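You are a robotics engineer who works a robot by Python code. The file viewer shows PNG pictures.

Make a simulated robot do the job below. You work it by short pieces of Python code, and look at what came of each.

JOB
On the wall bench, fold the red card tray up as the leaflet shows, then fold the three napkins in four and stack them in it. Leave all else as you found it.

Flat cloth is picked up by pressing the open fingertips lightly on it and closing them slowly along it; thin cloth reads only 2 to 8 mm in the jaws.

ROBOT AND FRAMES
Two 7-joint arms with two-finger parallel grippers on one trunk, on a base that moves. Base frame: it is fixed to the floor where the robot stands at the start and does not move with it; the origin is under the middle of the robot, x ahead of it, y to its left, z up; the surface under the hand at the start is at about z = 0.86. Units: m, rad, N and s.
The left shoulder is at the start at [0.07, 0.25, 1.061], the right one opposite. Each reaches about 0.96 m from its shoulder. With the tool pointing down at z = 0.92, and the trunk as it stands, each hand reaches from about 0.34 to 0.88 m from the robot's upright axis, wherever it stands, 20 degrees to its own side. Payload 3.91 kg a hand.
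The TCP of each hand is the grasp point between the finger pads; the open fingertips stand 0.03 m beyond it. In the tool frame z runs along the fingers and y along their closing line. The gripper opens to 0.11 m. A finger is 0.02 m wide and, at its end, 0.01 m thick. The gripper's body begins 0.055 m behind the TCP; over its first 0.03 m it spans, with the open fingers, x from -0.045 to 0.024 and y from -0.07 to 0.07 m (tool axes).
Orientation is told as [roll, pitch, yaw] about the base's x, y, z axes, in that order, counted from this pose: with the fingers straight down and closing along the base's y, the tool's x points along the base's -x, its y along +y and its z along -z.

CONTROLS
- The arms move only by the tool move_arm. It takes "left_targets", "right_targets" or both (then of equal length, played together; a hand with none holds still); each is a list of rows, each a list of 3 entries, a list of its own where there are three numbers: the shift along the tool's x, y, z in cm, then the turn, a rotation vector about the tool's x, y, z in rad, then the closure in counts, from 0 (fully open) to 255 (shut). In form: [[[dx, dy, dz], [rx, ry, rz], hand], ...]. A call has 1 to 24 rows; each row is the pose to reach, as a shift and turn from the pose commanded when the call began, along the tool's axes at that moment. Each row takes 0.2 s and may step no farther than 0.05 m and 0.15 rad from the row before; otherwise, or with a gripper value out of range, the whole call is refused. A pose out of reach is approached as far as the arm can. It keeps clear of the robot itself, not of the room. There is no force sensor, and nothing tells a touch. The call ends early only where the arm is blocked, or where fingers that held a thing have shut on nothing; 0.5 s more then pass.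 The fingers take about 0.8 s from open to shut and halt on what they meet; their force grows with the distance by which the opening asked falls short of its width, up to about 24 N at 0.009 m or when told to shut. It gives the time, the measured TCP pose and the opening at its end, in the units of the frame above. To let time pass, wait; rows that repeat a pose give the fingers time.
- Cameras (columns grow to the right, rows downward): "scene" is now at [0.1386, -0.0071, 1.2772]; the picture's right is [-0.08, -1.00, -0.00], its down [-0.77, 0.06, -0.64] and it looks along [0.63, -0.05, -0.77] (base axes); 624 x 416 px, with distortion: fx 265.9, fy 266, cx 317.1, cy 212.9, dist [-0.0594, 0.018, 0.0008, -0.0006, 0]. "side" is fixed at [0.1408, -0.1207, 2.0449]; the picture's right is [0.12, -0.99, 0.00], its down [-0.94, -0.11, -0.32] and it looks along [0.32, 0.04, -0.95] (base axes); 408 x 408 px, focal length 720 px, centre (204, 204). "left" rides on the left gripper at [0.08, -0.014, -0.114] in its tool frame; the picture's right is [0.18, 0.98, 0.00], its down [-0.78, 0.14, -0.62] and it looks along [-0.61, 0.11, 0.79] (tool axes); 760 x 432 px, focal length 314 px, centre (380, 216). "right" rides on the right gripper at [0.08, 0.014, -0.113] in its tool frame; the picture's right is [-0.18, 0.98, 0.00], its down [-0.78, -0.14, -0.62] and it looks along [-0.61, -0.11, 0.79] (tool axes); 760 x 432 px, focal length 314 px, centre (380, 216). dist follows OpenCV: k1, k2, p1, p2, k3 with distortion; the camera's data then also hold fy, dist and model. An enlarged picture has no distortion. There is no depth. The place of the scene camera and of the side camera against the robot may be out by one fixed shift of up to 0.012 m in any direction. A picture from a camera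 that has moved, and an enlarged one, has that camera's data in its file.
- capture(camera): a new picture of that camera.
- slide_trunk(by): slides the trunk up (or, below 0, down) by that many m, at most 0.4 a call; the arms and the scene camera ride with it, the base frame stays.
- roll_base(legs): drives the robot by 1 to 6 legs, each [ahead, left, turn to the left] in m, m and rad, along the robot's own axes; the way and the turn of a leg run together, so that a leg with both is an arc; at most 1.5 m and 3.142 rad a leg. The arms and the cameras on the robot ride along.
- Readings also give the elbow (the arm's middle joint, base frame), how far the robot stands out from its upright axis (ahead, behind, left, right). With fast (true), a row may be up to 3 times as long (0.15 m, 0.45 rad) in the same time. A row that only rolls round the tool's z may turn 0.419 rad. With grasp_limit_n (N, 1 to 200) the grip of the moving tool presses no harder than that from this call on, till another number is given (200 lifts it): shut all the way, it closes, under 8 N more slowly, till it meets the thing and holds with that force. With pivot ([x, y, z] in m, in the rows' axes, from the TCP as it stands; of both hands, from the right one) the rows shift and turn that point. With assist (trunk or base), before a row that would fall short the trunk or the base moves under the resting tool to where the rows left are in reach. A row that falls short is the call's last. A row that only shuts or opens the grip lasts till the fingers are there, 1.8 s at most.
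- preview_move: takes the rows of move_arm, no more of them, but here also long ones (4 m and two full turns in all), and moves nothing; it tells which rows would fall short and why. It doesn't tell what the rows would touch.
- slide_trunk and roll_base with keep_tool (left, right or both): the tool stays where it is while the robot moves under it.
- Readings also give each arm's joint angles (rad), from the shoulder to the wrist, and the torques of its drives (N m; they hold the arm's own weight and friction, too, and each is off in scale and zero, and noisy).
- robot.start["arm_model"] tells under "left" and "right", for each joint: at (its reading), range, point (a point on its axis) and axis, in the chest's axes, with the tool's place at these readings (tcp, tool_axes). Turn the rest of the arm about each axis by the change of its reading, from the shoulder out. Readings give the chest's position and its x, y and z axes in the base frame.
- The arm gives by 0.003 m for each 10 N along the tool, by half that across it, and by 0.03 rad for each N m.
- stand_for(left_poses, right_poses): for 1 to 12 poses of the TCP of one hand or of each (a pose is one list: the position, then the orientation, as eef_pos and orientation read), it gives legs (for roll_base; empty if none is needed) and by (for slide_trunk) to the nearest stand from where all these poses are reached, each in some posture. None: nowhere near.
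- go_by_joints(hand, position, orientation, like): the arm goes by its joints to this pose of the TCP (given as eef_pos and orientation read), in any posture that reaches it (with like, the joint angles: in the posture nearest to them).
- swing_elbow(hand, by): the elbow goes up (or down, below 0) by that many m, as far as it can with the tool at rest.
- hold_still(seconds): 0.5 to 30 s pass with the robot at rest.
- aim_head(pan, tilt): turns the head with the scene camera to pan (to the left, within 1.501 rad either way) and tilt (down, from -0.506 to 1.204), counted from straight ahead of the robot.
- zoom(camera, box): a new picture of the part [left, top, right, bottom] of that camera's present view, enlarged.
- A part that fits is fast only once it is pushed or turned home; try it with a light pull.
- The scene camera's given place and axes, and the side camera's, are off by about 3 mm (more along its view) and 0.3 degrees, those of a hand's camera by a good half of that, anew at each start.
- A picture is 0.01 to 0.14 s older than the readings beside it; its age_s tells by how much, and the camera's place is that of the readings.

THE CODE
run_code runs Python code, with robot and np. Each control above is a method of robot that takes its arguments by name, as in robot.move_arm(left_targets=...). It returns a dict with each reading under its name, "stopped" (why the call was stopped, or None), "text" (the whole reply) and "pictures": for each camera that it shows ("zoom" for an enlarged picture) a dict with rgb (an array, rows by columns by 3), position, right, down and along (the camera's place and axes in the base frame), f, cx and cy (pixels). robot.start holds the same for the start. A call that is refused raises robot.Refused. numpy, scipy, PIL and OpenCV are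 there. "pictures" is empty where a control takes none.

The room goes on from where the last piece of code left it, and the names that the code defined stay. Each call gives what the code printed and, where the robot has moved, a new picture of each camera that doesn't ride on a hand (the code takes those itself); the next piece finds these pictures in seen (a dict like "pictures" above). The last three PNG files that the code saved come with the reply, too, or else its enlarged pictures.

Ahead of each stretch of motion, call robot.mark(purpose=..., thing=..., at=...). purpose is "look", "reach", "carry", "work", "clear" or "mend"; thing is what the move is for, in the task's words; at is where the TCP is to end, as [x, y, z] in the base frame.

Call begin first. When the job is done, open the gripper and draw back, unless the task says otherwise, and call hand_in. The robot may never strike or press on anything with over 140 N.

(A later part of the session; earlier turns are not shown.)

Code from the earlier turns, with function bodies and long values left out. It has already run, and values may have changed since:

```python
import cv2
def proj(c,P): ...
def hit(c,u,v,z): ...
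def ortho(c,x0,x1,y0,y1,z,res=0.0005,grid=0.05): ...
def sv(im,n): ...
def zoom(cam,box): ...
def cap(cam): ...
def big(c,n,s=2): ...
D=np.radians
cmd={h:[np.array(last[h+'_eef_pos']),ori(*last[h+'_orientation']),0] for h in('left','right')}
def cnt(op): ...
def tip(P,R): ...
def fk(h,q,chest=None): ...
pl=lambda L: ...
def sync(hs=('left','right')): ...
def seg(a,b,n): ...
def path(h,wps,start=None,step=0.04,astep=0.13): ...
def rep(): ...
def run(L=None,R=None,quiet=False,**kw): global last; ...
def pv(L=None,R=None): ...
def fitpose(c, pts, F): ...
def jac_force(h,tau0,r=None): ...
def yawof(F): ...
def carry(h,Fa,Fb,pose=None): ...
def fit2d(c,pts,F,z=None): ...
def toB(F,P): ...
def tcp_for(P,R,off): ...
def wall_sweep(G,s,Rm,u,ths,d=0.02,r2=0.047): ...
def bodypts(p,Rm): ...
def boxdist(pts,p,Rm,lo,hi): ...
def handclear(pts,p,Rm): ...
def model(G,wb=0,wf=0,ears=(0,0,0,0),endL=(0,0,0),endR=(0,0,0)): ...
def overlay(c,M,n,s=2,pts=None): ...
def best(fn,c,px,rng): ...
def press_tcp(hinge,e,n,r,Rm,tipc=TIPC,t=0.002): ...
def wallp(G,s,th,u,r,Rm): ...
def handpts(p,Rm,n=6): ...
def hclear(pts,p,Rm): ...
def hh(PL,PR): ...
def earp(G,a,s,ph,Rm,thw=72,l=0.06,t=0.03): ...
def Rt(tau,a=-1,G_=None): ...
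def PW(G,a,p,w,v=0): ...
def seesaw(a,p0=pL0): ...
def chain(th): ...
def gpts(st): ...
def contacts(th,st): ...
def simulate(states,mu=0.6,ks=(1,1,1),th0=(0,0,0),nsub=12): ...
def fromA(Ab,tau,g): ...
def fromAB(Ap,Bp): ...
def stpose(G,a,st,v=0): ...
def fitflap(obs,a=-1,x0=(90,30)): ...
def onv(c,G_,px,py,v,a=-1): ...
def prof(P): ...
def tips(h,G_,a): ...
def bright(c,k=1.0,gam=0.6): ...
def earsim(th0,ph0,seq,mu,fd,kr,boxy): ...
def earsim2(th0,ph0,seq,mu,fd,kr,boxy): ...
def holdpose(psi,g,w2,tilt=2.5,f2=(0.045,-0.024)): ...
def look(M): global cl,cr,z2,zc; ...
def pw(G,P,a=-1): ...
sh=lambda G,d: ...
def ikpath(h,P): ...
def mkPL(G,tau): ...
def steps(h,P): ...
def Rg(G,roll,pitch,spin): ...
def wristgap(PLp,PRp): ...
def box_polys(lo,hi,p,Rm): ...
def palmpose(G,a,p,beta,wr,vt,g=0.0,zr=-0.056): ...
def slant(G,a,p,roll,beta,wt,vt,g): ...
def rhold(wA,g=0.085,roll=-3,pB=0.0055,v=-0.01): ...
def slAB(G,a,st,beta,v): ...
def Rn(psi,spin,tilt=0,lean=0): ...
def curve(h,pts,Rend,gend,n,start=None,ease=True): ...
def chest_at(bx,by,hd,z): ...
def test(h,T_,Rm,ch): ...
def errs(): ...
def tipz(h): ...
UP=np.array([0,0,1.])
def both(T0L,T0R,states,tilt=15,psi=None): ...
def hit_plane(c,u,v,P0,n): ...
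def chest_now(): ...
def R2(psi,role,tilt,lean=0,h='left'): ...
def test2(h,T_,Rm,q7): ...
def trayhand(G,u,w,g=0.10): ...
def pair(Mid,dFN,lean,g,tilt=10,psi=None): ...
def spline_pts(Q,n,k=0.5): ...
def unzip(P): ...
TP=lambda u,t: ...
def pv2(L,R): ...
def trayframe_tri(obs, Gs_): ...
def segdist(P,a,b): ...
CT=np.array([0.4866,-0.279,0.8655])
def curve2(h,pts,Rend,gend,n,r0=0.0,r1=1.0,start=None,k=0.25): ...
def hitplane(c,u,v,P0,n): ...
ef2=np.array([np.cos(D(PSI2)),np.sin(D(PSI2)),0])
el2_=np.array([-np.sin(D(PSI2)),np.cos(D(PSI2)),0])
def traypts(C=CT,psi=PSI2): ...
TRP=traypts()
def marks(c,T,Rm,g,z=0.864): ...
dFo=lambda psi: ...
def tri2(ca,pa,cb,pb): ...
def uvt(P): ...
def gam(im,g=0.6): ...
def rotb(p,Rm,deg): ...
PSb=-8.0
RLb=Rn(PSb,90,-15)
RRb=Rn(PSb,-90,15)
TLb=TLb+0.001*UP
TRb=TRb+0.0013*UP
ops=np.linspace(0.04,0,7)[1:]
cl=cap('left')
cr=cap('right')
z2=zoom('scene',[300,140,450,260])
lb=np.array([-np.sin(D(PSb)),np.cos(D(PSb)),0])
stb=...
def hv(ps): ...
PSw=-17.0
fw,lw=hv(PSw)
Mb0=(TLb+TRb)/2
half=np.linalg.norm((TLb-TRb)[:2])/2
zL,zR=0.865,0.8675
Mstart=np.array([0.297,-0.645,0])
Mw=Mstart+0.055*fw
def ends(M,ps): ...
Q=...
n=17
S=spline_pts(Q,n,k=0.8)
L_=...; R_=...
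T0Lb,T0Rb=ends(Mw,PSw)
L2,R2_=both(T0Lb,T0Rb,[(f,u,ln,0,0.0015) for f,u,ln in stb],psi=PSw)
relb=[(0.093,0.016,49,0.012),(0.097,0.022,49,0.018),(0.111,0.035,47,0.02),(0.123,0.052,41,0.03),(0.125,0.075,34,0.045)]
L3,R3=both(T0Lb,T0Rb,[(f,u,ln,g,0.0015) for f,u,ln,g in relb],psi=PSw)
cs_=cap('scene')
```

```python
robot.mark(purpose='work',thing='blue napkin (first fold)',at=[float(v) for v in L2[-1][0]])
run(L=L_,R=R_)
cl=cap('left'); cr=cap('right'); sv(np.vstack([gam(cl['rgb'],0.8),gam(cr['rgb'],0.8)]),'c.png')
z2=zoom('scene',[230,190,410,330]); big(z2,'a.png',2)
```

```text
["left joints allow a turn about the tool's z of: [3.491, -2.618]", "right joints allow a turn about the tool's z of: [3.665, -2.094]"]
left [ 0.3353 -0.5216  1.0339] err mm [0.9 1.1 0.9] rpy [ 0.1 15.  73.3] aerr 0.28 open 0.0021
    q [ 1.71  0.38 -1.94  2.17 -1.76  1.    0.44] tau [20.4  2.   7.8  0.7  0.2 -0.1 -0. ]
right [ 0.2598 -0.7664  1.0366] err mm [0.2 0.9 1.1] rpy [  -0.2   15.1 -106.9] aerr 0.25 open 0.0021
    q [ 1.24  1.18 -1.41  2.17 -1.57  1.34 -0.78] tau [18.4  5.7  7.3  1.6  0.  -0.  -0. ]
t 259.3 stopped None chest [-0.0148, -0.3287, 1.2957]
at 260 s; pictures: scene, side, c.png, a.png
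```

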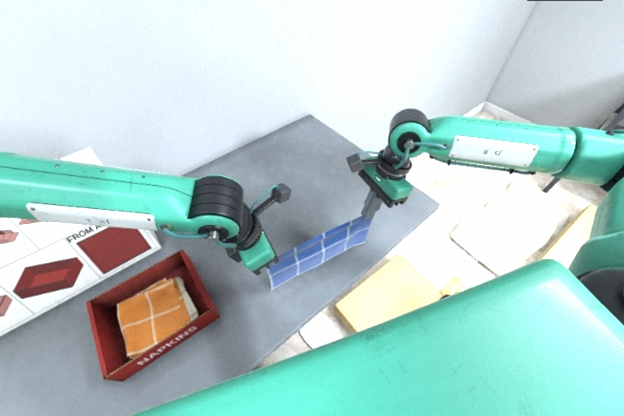

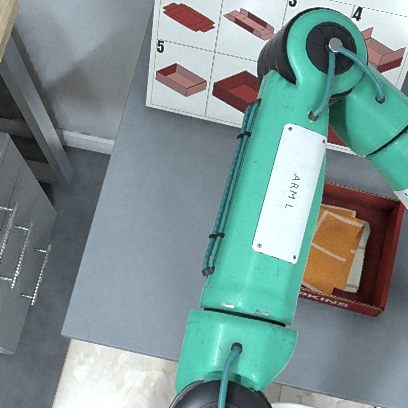

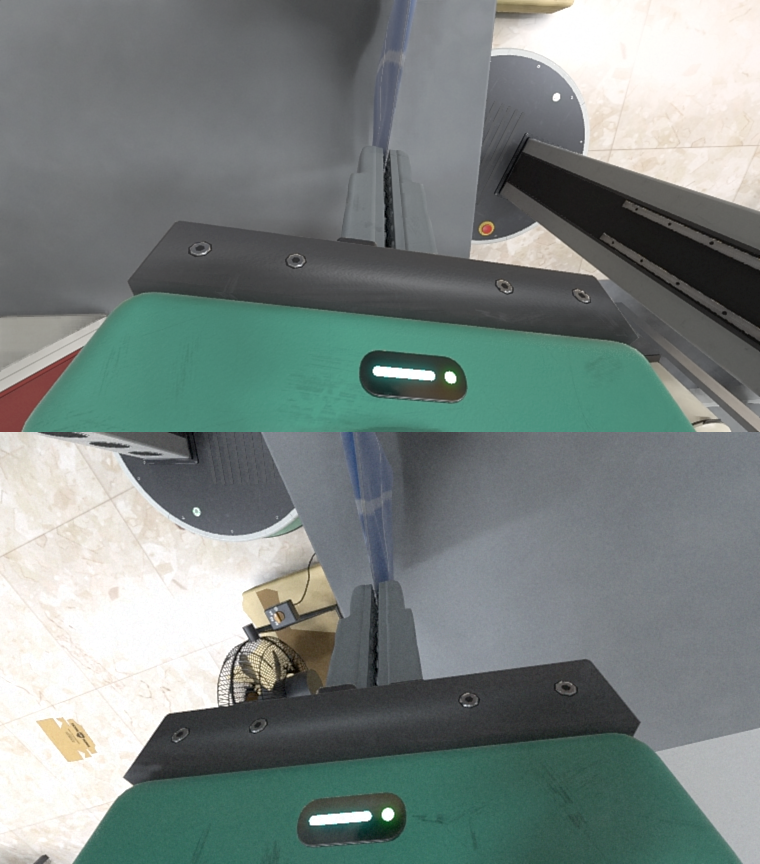

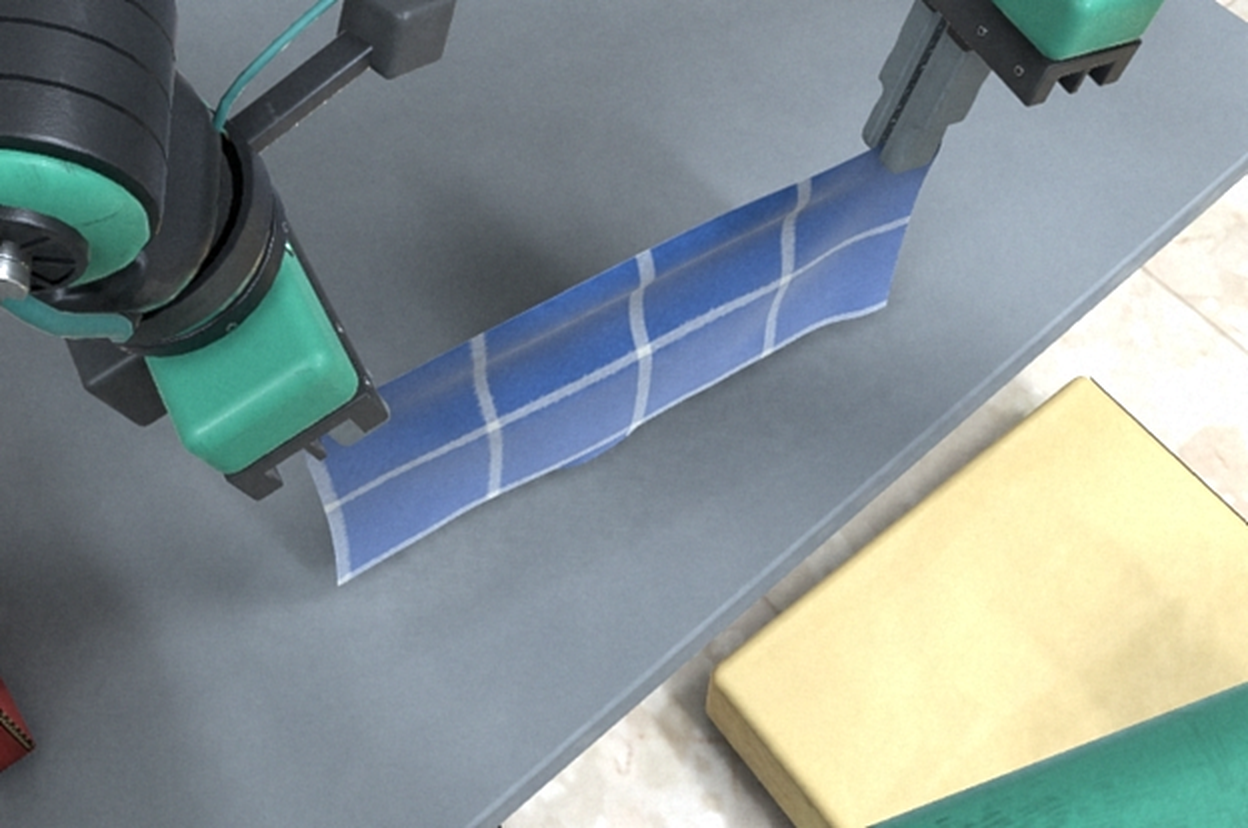

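```python
stb=[(-0.042,0.127,2),(-0.020,0.113,7),(0.004,0.095,14),(0.027,0.074,21),(0.047,0.052,28),(0.066,0.034,35),(0.081,0.020,41),(0.090,0.013,46),(0.092,0.012,47)]
L2,R2_=both(T0Lb,T0Rb,[(f,u,ln,0,0.0015) for f,u,ln in stb],psi=PSw)
run(L=L2,R=R2_)
cl=cap('left'); cr=cap('right'); sv(np.vstack([gam(cl['rgb'],0.8),gam(cr['rgb'],0.8)]),'c.png')
z2=zoom('scene',[220,170,400,310]); big(z2,'a.png',2)
```

```text
["left joints allow a turn about the tool's z of: [2.443, -4.014]", "right joints allow a turn about the tool's z of: [4.363, -1.745]"]
left [ 0.4954 -0.571   0.8971] err mm [0.2 0.9 0.3] rpy [48.  10.2 84.3] aerr 0.19 open 0.0021
    q [ 1.25  0.23 -1.77  1.   -0.87  1.47 -0.67] tau [25.2  2.3  7.4 -0.7  0.8  0.5 -0.1]
right [ 0.42   -0.8149  0.9006] err mm [-0.5  1.6  1.3] rpy [ -47.9   10.4 -118.3] aerr 0.33 open 0.0021
    q [ 1.2   0.39 -1.56  0.77 -1.25  1.94 -1.21] tau [36.5  2.2  4.9  1.1  0.   0.5 -0. ]
t 261.9 stopped None chest [-0.0136, -0.329, 1.2954]
at 262 s; pictures: scene, side, c.png, a.png
```

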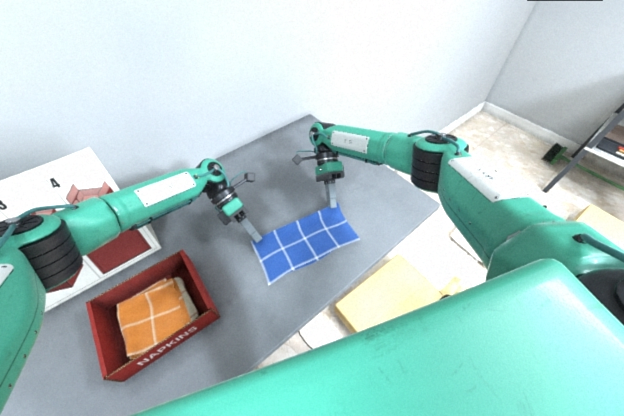

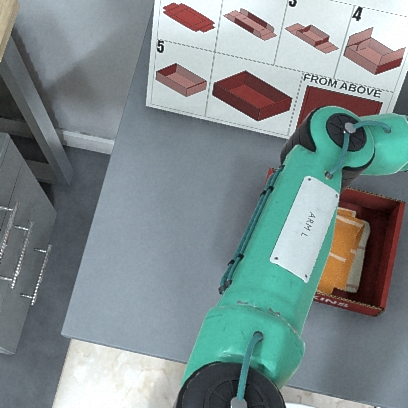

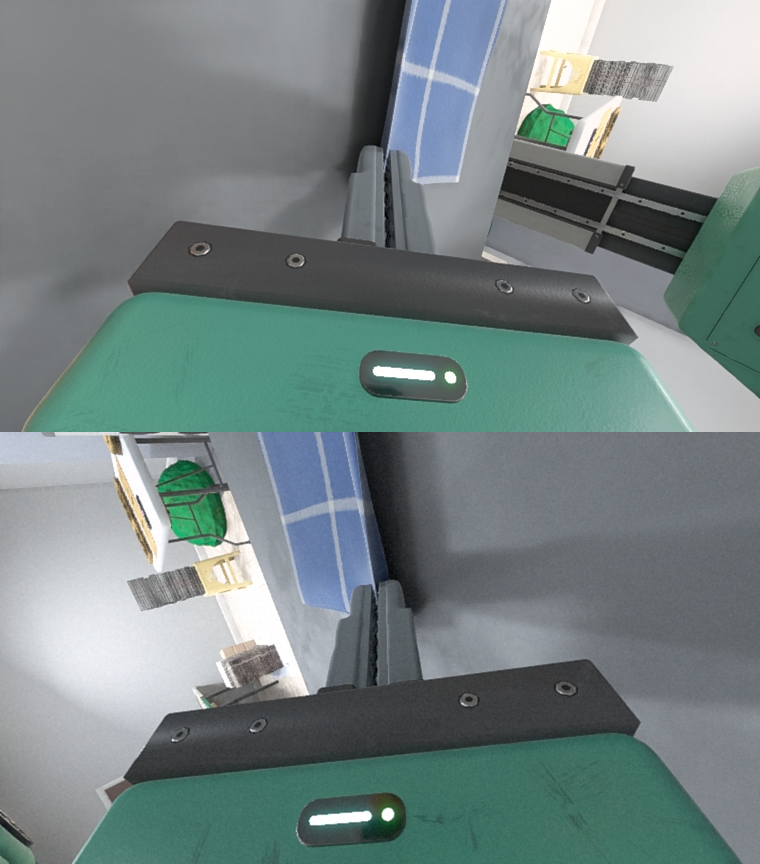

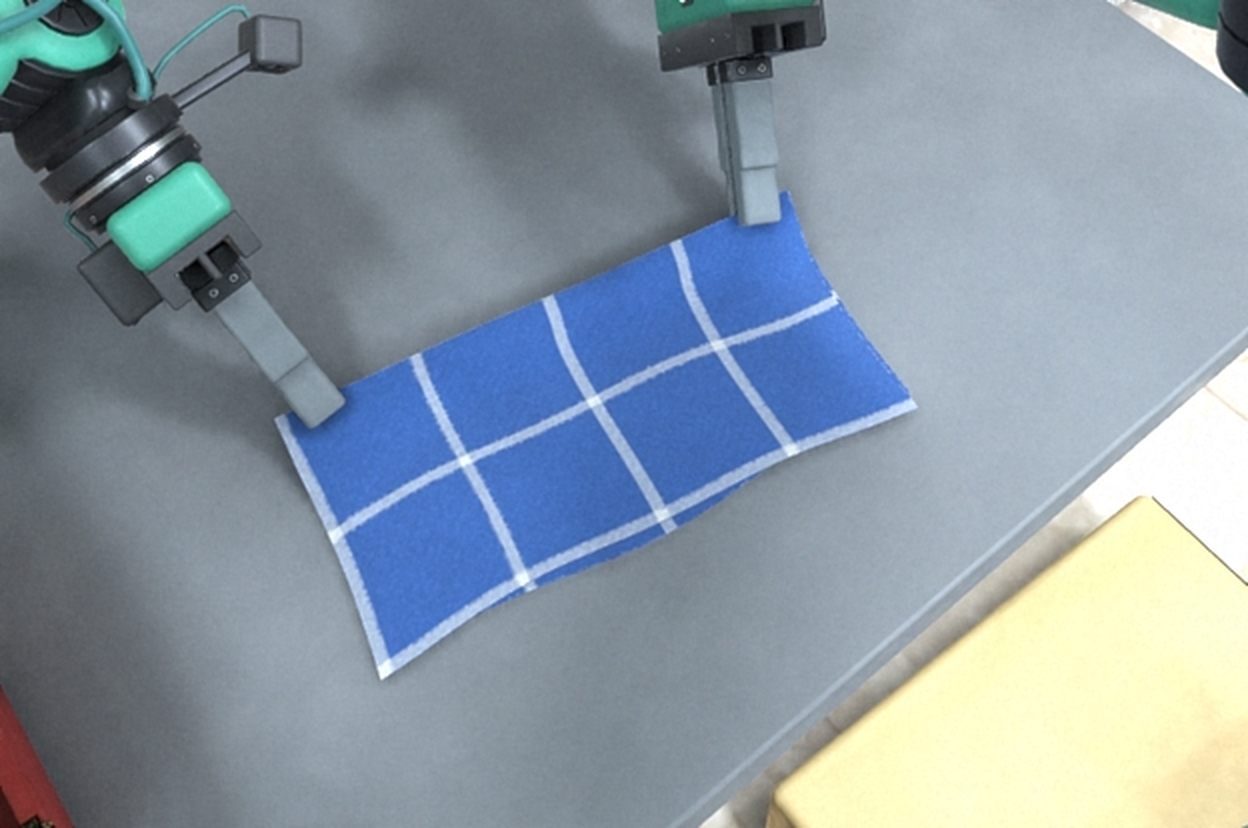

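```python
Nb=hit(z2,672/2,531/2,0.862); Nt=hit(z2,664/2,520/2,0.863); Mq=hit(z2,595/2,401/2,0.864); Cr=hit(z2,549/2,296/2,0.876)
print(Nb,Nt,Mq,Cr, np.degrees(np.arctan2(*(Cr-Nb)[[1,0]])))
print(hit(z2,382/2,679/2,0.863),hit(z2,917/2,406/2,0.863))
PSo=-17.0; fo,lo=hv(PSo)
off=np.array([-0.002,0.003,0])
TNo=Nb+off+0.011*fo+0.001*lo; TNo[2]=0.863
TFo=Nb+off+0.128*fo+((Cr-Nb)@lo)*lo; TFo[2]=0.8635
print(TNo,TFo)
RFo=R2(PSo,'far',10); RNo=R2(PSo,'near',10)
relb=[(0.093,0.016,47,0.012),(0.097,0.022,47,0.018),(0.110,0.035,45,0.02),(0.121,0.052,40,0.03),(0.123,0.073,34,0.042)]
L3,R3=both(T0Lb,T0Rb,[(f,u,ln,g,0.0015) for f,u,ln,g in relb],psi=PSw)
def W(f,l,z): p=TNo+f*fo+l*lo; p[2]=z; return p
n=16
L4=curve2('left',[W(0.172,0.075,0.972),W(0.155,0.022,0.955),tip(TFo+0.03*UP,RFo)],RFo,cnt(0.07),n,r0=0,r1=0.85,start=L3[-1])
R4=curve2('right',[W(0.062,-0.13,0.972),W(-0.009,-0.063,0.958),tip(TNo+0.03*UP,RNo)],RNo,cnt(0.07),n,r0=0,r1=0.85,start=R3[-1])
L_,R_=L3+L4,R3+R4
print(steps('left',L_),steps('right',R_)); print(hh(L_,R_)); pv2(L_,R_)
print(ikpath('left',L_)[[0,4,10,15,-1]].round(2)); print(ikpath('right',R_)[[0,4,10,15,-1]].round(2))
```

```text
[ 0.31625668 -0.64886335  0.862     ] [ 0.32244907 -0.64994554  0.863     ] [ 0.3908385  -0.67211279  0.864     ] [ 0.44578322 -0.69404362  0.876     ] -19.22932928382672
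[ 0.35647707 -0.51045121  0.863     ] [ 0.27736    -0.77958794  0.863     ]
[ 0.32506841 -0.64812313  0.863     ] [ 0.43510353 -0.68838997  0.8635    ]
(np.float64(0.023), 0.116) (np.float64(0.023), 0.134)
[0.088 0.088 0.088 0.088 0.088 0.074 0.058 0.068 0.083 0.087 0.091 0.081
 0.074 0.056 0.034 0.051 0.067 0.075 0.073 0.066 0.058]
21 every row is in reach
[[ 1.25  0.22 -1.77  0.98 -0.87  1.48 -0.68]
 [ 1.4   0.3  -1.77  1.18 -0.97  1.36 -0.58]
 [ 1.52  0.19 -1.92  1.22 -1.04  1.16  0.22]
 [ 1.59 -0.01 -2.08  1.17 -1.08  1.09  0.91]
 [ 1.59 -0.13 -2.17  1.13 -1.08  1.09  1.26]]
[[ 1.2   0.37 -1.57  0.73 -1.26  1.95 -1.24]
 [ 1.3   0.49 -1.54  0.97 -1.27  1.82 -1.16]
 [ 1.32  0.77 -1.58  1.66 -1.57  1.64 -1.51]
 [ 1.28  0.85 -1.66  2.12 -1.94  1.46 -1.69]
 [ 1.21  0.72 -1.73  2.14 -2.19  1.35 -1.8 ]]
at 262 s; pictures: scene, side
```

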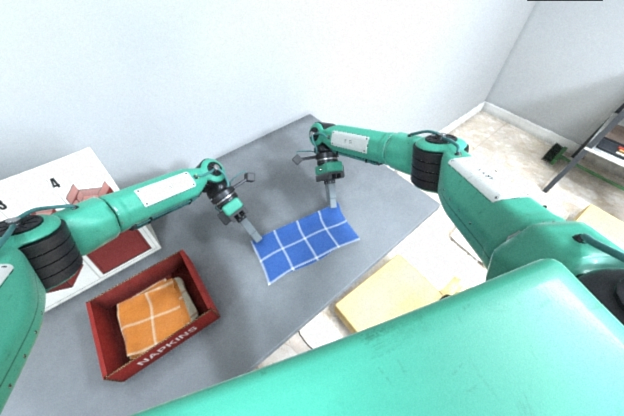

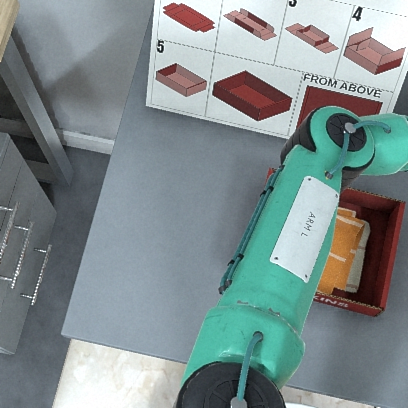

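```python
robot.mark(purpose='clear',thing='blue napkin',at=[float(v) for v in L3[-1][0]])
ok=run(L=L3,R=R3,quiet=True)
zb=zoom('scene',[220,170,400,310]); big(zb,'a.png',2)
blue=lambda c,P:(lambda q:c['rgb'][int(q[1]),int(q[0])].astype(int))(proj(c,P))
chk=[blue(zb,TNo+f*fo+l*lo) for f in(0.02,0.09) for l in(-0.1,-0.03,0.03,0.1)]
good=all(c[2]-c[0]>50 for c in chk); print(good,np.array(chk).tolist())
if ok and good:
    robot.mark(purpose='reach',thing='blue napkin (second fold)',at=[float(v) for v in tip(TFo,RFo)])
    run(L=L4,R=R4)
    cl=cap('left'); cr=cap('right')
    sv(cv2.resize(np.vstack([marks(cl,TFo,RFo,0.07),marks(cr,TNo,RNo,0.07)]),None,fx=1.5,fy=1.5,interpolation=cv2.INTER_CUBIC),'c.png')
    sv(np.hstack([ortho(cl,0.28,0.49,-0.76,-0.59,0.864,res=0.0003,grid=0.02),ortho(cr,0.28,0.49,-0.76,-0.59,0.864,res=0.0003,grid=0.02)]),'b.png')
```

```text
True [[71, 112, 187], [66, 103, 174], [68, 110, 186], [69, 109, 191], [67, 107, 179], [68, 109, 182], [69, 111, 187], [71, 114, 192]]
["left joints allow a turn about the tool's z of: [4.189, -1.92]", "right joints allow a turn about the tool's z of: [5.585, -1.571]"]
left [ 0.441  -0.689   0.9239] err mm [0.9 0.9 0.9] rpy [  0.1 -10.1 162.9] aerr 0.17 open 0.0683
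    q [ 1.61 -0.13 -2.18  1.16 -1.07  1.08  1.26] tau [23.8  1.6  7.2 -3.   0.4 -0.1 -0.1]
right [ 0.3208 -0.6458  0.9235] err mm [0.7 0.8 1. ] rpy [ -0.1 -10.1 -17. ] aerr 0.1 open 0.0683
    q [ 1.2   0.72 -1.71  2.15 -2.2   1.38 -1.79] tau [23.7  2.5  6.5  5.2 -0.2 -0.   0. ]
t 268.5 stopped None chest [-0.0142, -0.3293, 1.2951]
at 268 s; pictures: scene, side, a.png, c.png, b.png
```

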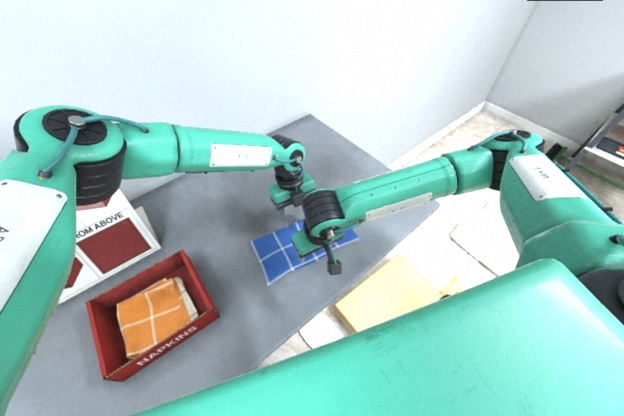

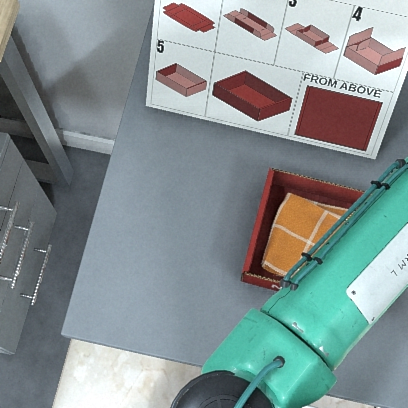

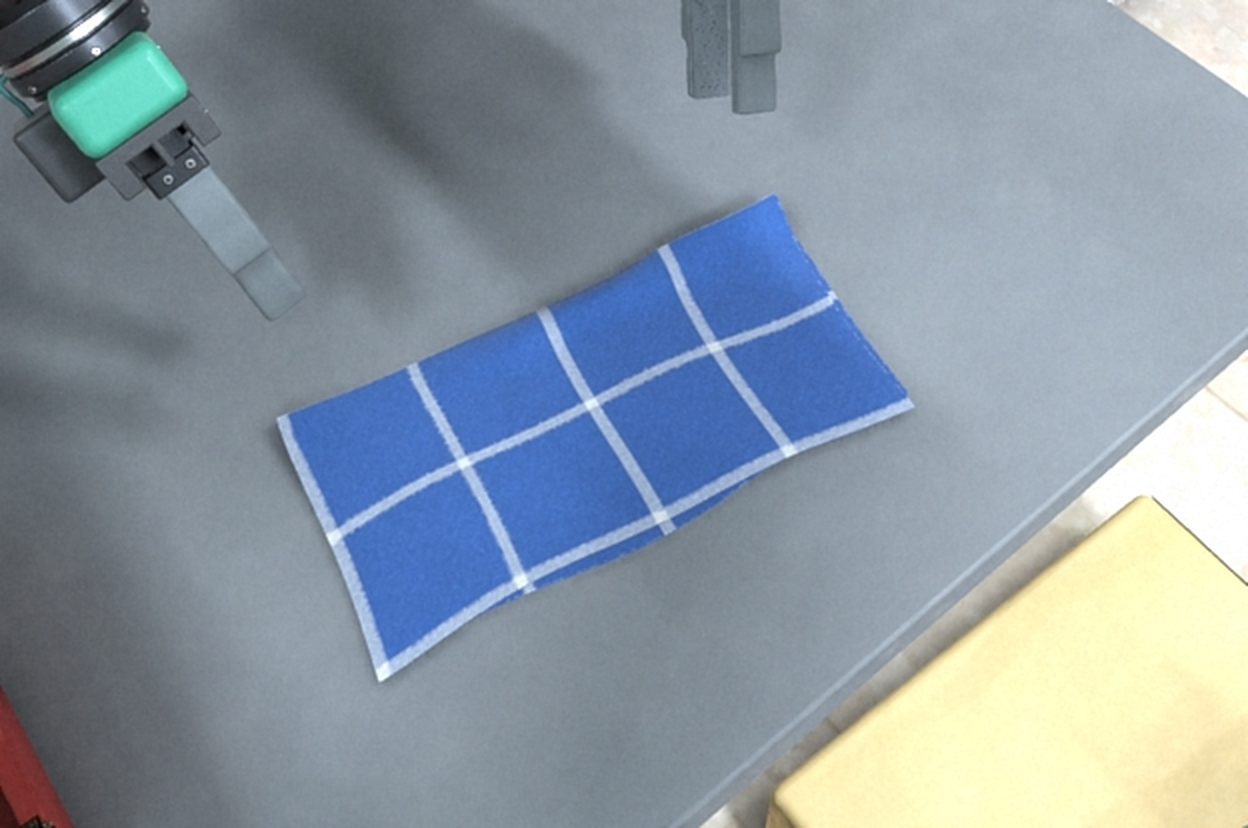

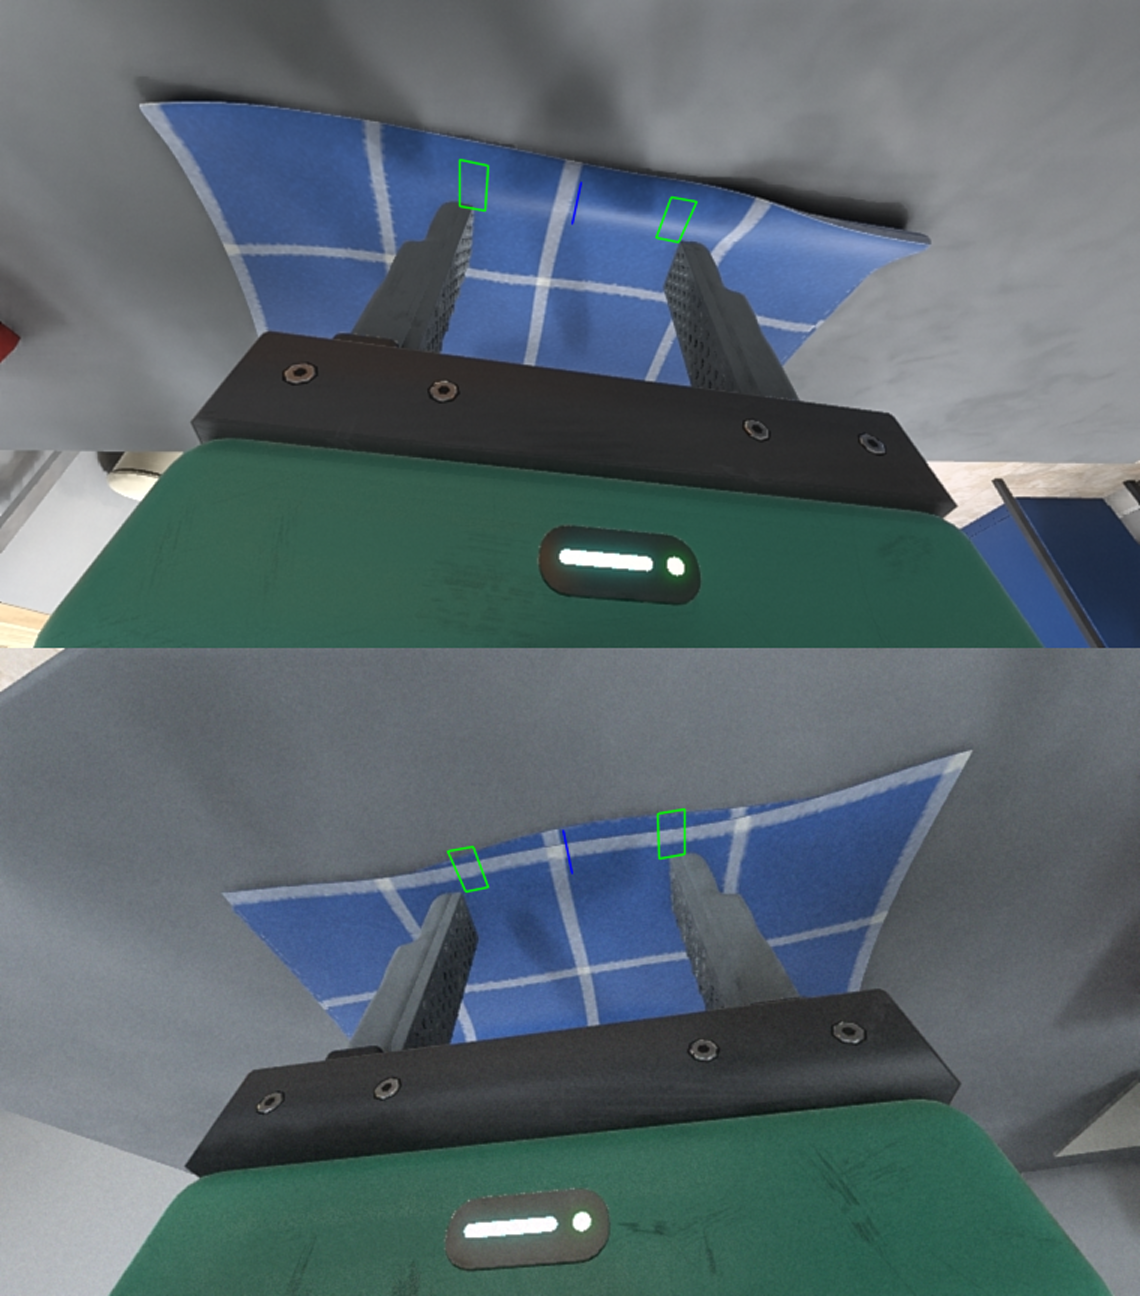

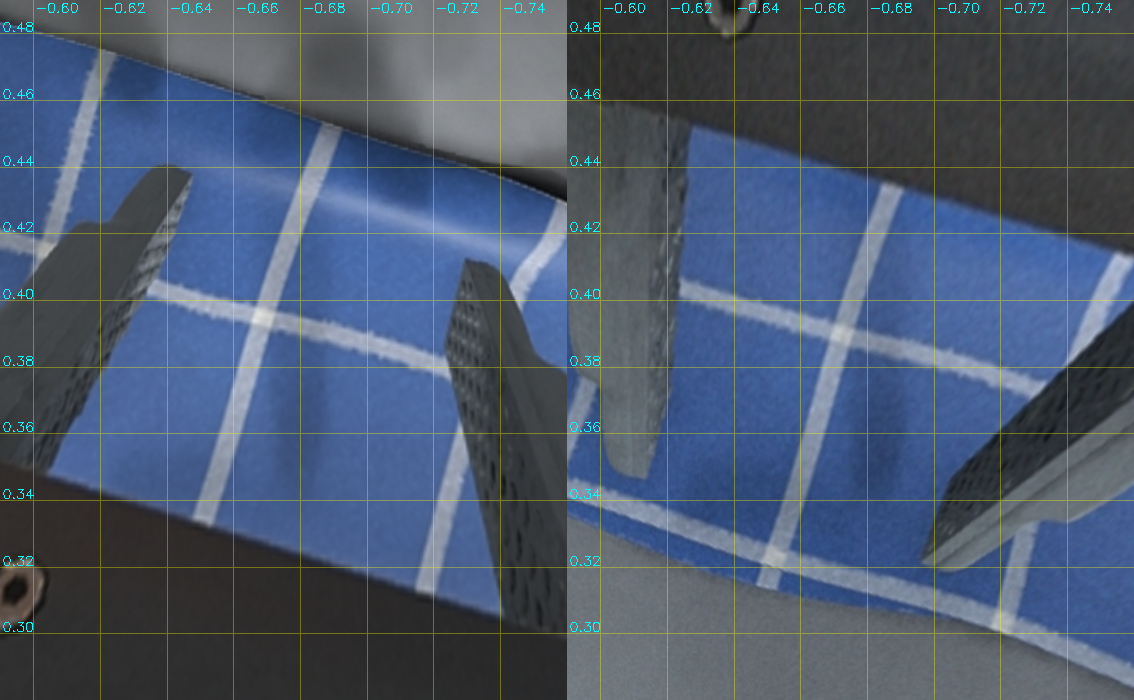

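```python
TFo=np.array([0.4397,-0.6863,0.8635]); TNo=np.array([0.3245,-0.6535,0.8632])
L_=[(tip(TFo+h*UP,RFo),RFo,cnt(0.07)) for h in(0.017,0.006,0.0)]
R_=[(tip(TNo+h*UP,RNo),RNo,cnt(0.07)) for h in(0.017,0.006,0.0)]
run(L=L_,R=R_); print(tipz('left'),tipz('right'),errs())
cl=cap('left'); cr=cap('right'); sv(np.vstack([gam(cl['rgb'],0.8),gam(cr['rgb'],0.8)]),'c.png')
```

```text
["left joints allow a turn about the tool's z of: [4.189, -1.92]", "right joints allow a turn about the tool's z of: [5.585, -1.571]"]
left [ 0.4459 -0.6865  0.8958] err mm [1.2 1.3 2.8] rpy [  0.1 -10.  162.9] aerr 0.15 open 0.0683
    q [ 1.54 -0.13 -2.17  1.11 -1.11  1.07  1.25] tau [21.9  0.9  5.4 -2.6  0.2 -0.2 -0.1]
right [ 0.3198 -0.6509  0.895 ] err mm [0.3 1.1 2.3] rpy [ -0.1 -10.1 -17. ] aerr 0.1 open 0.0683
    q [ 1.16  0.72 -1.74  2.11 -2.25  1.33 -1.81] tau [20.6  2.4  5.6  4.3  0.1 -0.2 -0. ]
t 269.6 stopped None chest [-0.0151, -0.3287, 1.2949]
[0.8646, 0.8644] [0.8637, 0.8637] {'left': [1.2, 1.3, 2.8], 'right': [0.3, 1.1, 2.3]}
at 270 s; pictures: scene, side, c.png
```

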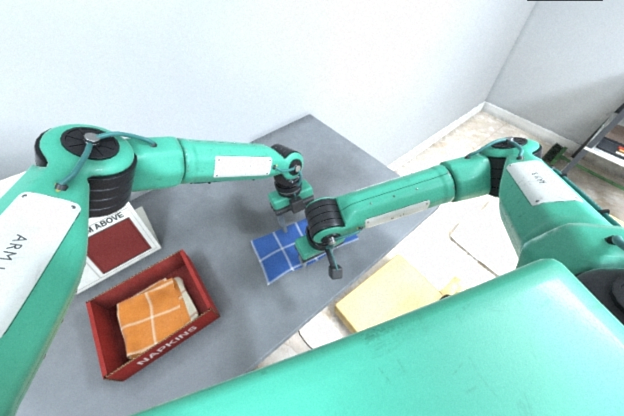

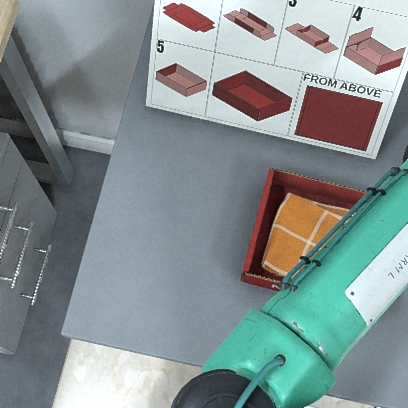

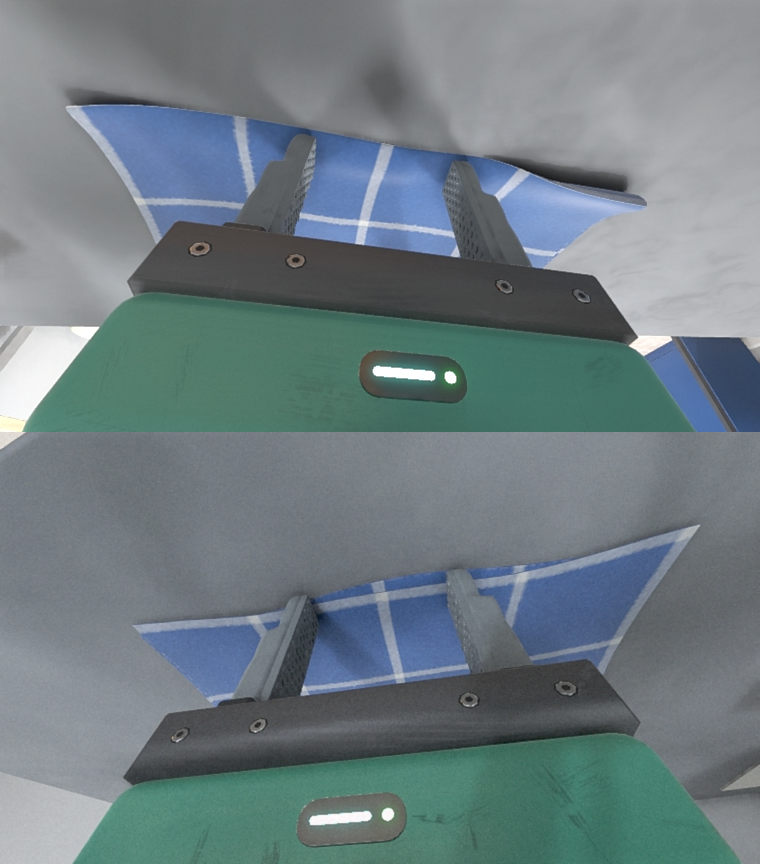

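```python
ops=np.linspace(0.07,0,10)[1:]
L_=[(tip(TFo,RFo),RFo,cnt(o)) for o in ops]; R_=[(tip(TNo,RNo),RNo,cnt(o)) for o in ops]
run(L=L_,R=R_); print(tipz('left'),tipz('right'),errs())
cl=cap('left'); cr=cap('right'); sv(np.vstack([gam(cl['rgb'],0.8),gam(cr['rgb'],0.8)]),'c.png')
z2=zoom('scene',[235,180,375,300]); big(z2,'a.png',2)
zt=zoom('scene',[70,235,235,395])
M={'top':np.array([CT+u*el2_+v*ef2+0.0635*UP for u,v in((0.106,0.0915),(-0.106,0.0915),(-0.106,-0.0915),(0.106,-0.0915))])}
overlay(zt,M,'b.png',2)
```

```text
["left joints allow a turn about the tool's z of: [4.189, -1.92]", "right joints allow a turn about the tool's z of: [5.585, -1.571]"]
left [ 0.4459 -0.6868  0.8956] err mm [1.2 1.  2.6] rpy [  0.1  -9.9 162.9] aerr 0.17 open 0.003
    q [ 1.54 -0.13 -2.17  1.11 -1.11  1.07  1.25] tau [22.5  1.9  5.3 -2.6  0.1 -0.3  0. ]
right [ 0.3198 -0.6504  0.8951] err mm [0.3 1.6 2.4] rpy [  0.2 -10.2 -17. ] aerr 0.26 open 0.0071
    q [ 1.16  0.72 -1.74  2.11 -2.25  1.32 -1.81] tau [21.4  2.5  5.   3.9  0.2  0.2  0. ]
t 277.6 stopped None chest [-0.0151, -0.3287, 1.2947]
[0.8643, 0.8643] [0.8638, 0.8638] {'left': [1.2, 1.0, 2.6], 'right': [0.3, 1.6, 2.4]}
at 278 s; pictures: scene, side, c.png, a.png, b.png
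```

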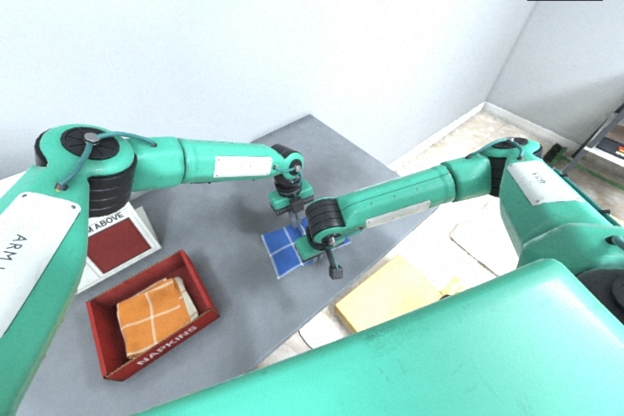

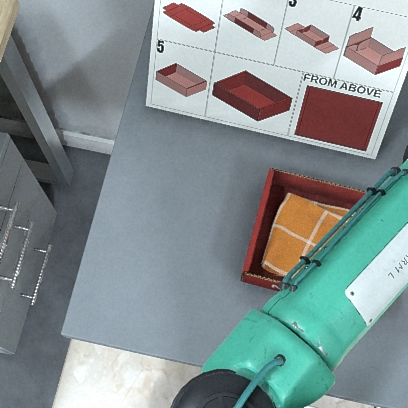

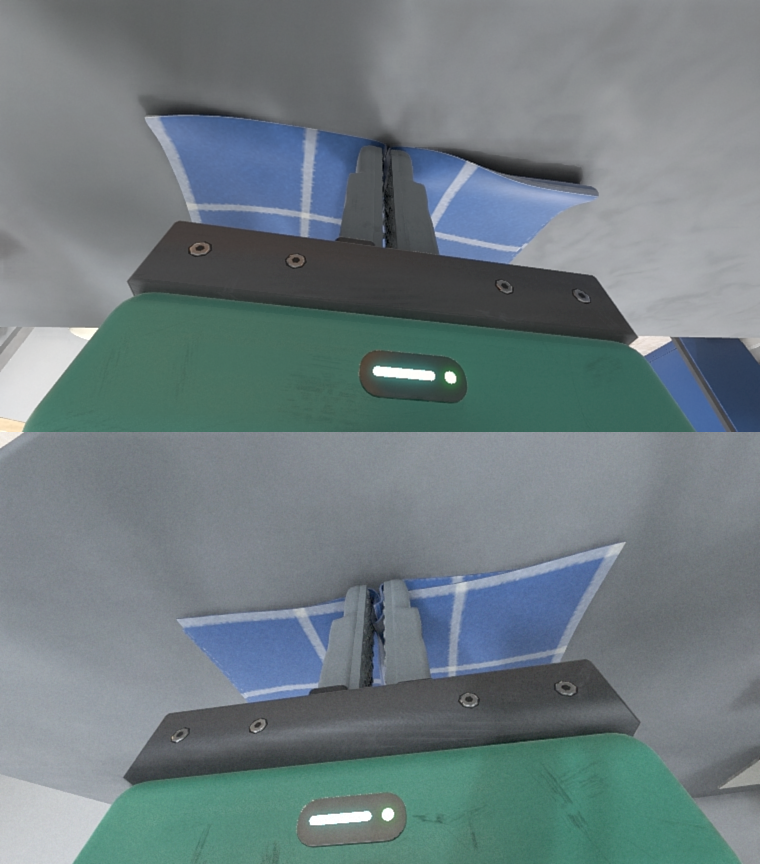

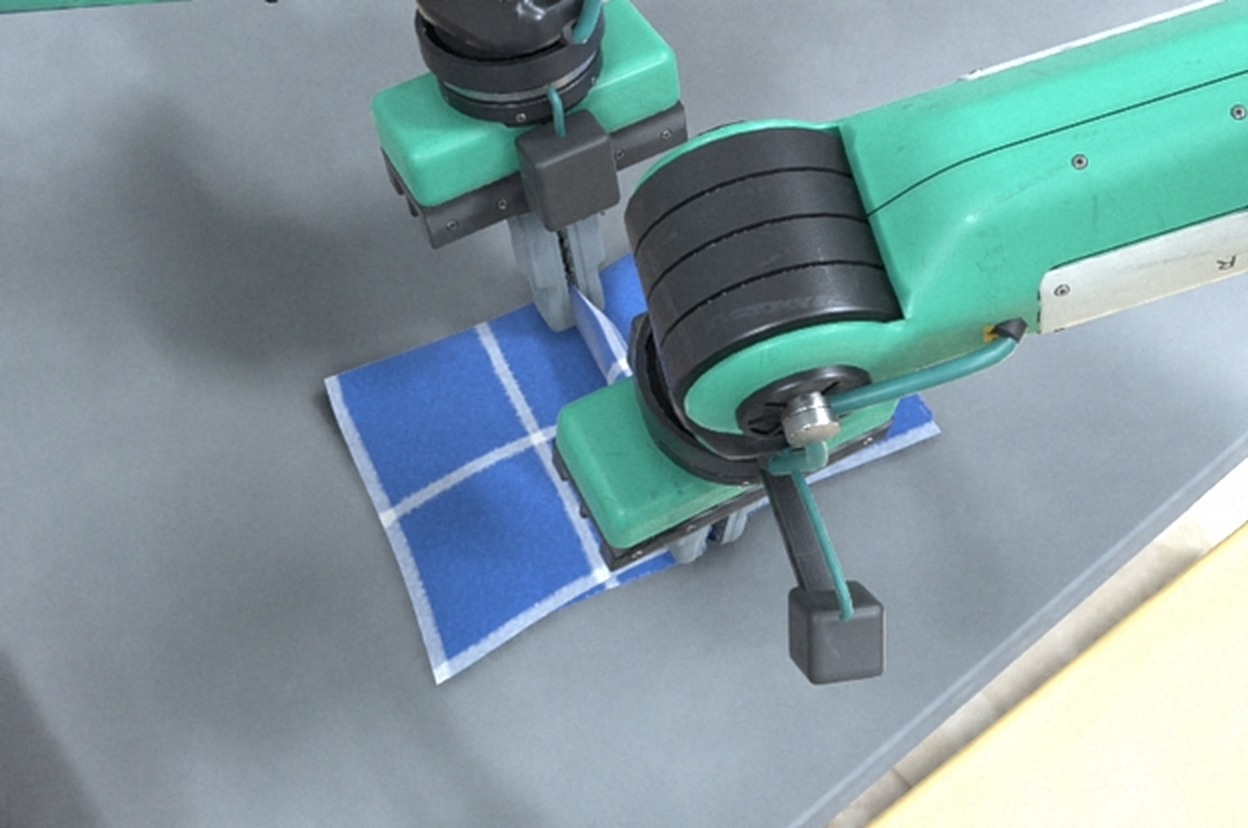

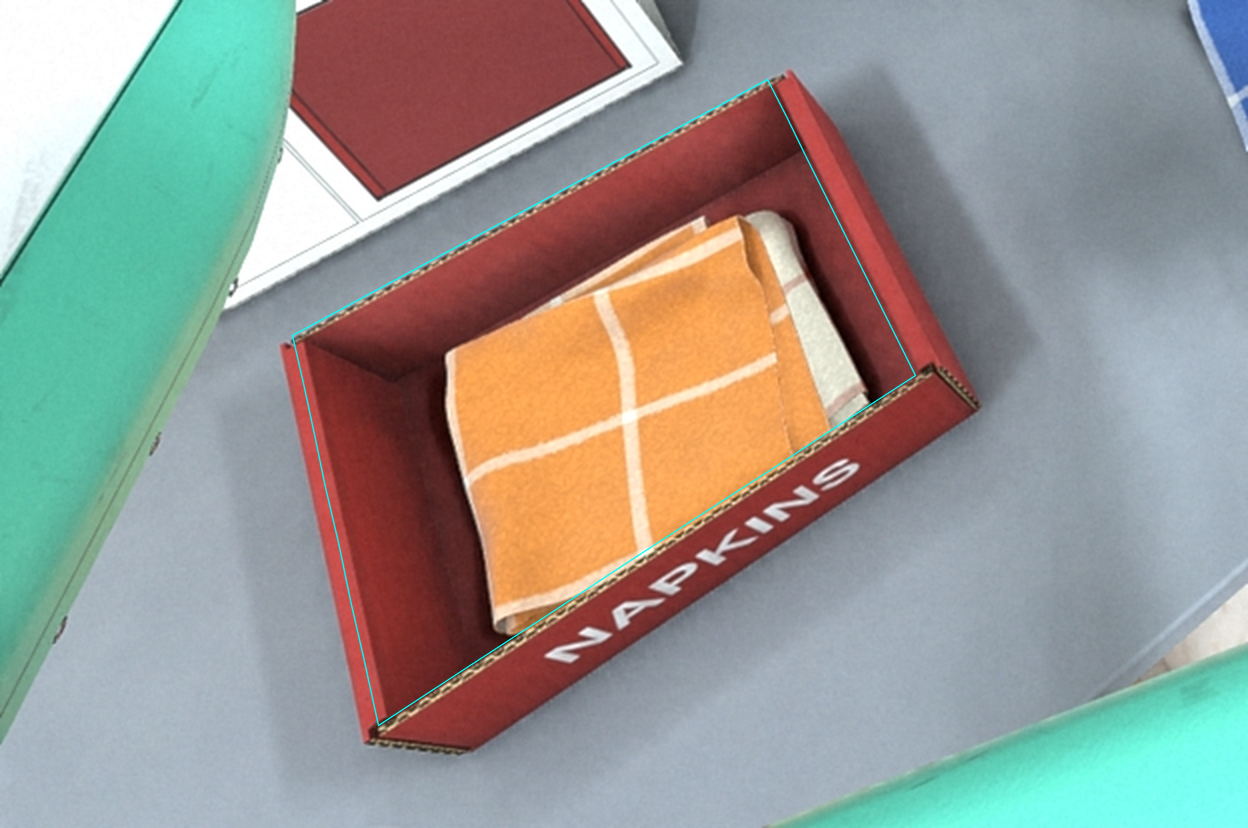

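```python
zr=zoom('right',[315,130,445,270]); sv(cv2.resize(gam(zr['rgb'],0.6),None,fx=1.7,fy=1.7,interpolation=cv2.INTER_CUBIC),'a.png')
zl=zoom('left',[325,120,455,260]); sv(cv2.resize(gam(zl['rgb'],0.6),None,fx=1.7,fy=1.7,interpolation=cv2.INTER_CUBIC),'b.png')
z3=zoom('scene',[290,240,335,275]); sv(cv2.resize(gam(z3['rgb'],0.7),None,fx=1.7,fy=1.7,interpolation=cv2.INTER_CUBIC),'c.png')
```

```text
at 278 s; pictures: a.png, b.png, c.png
```

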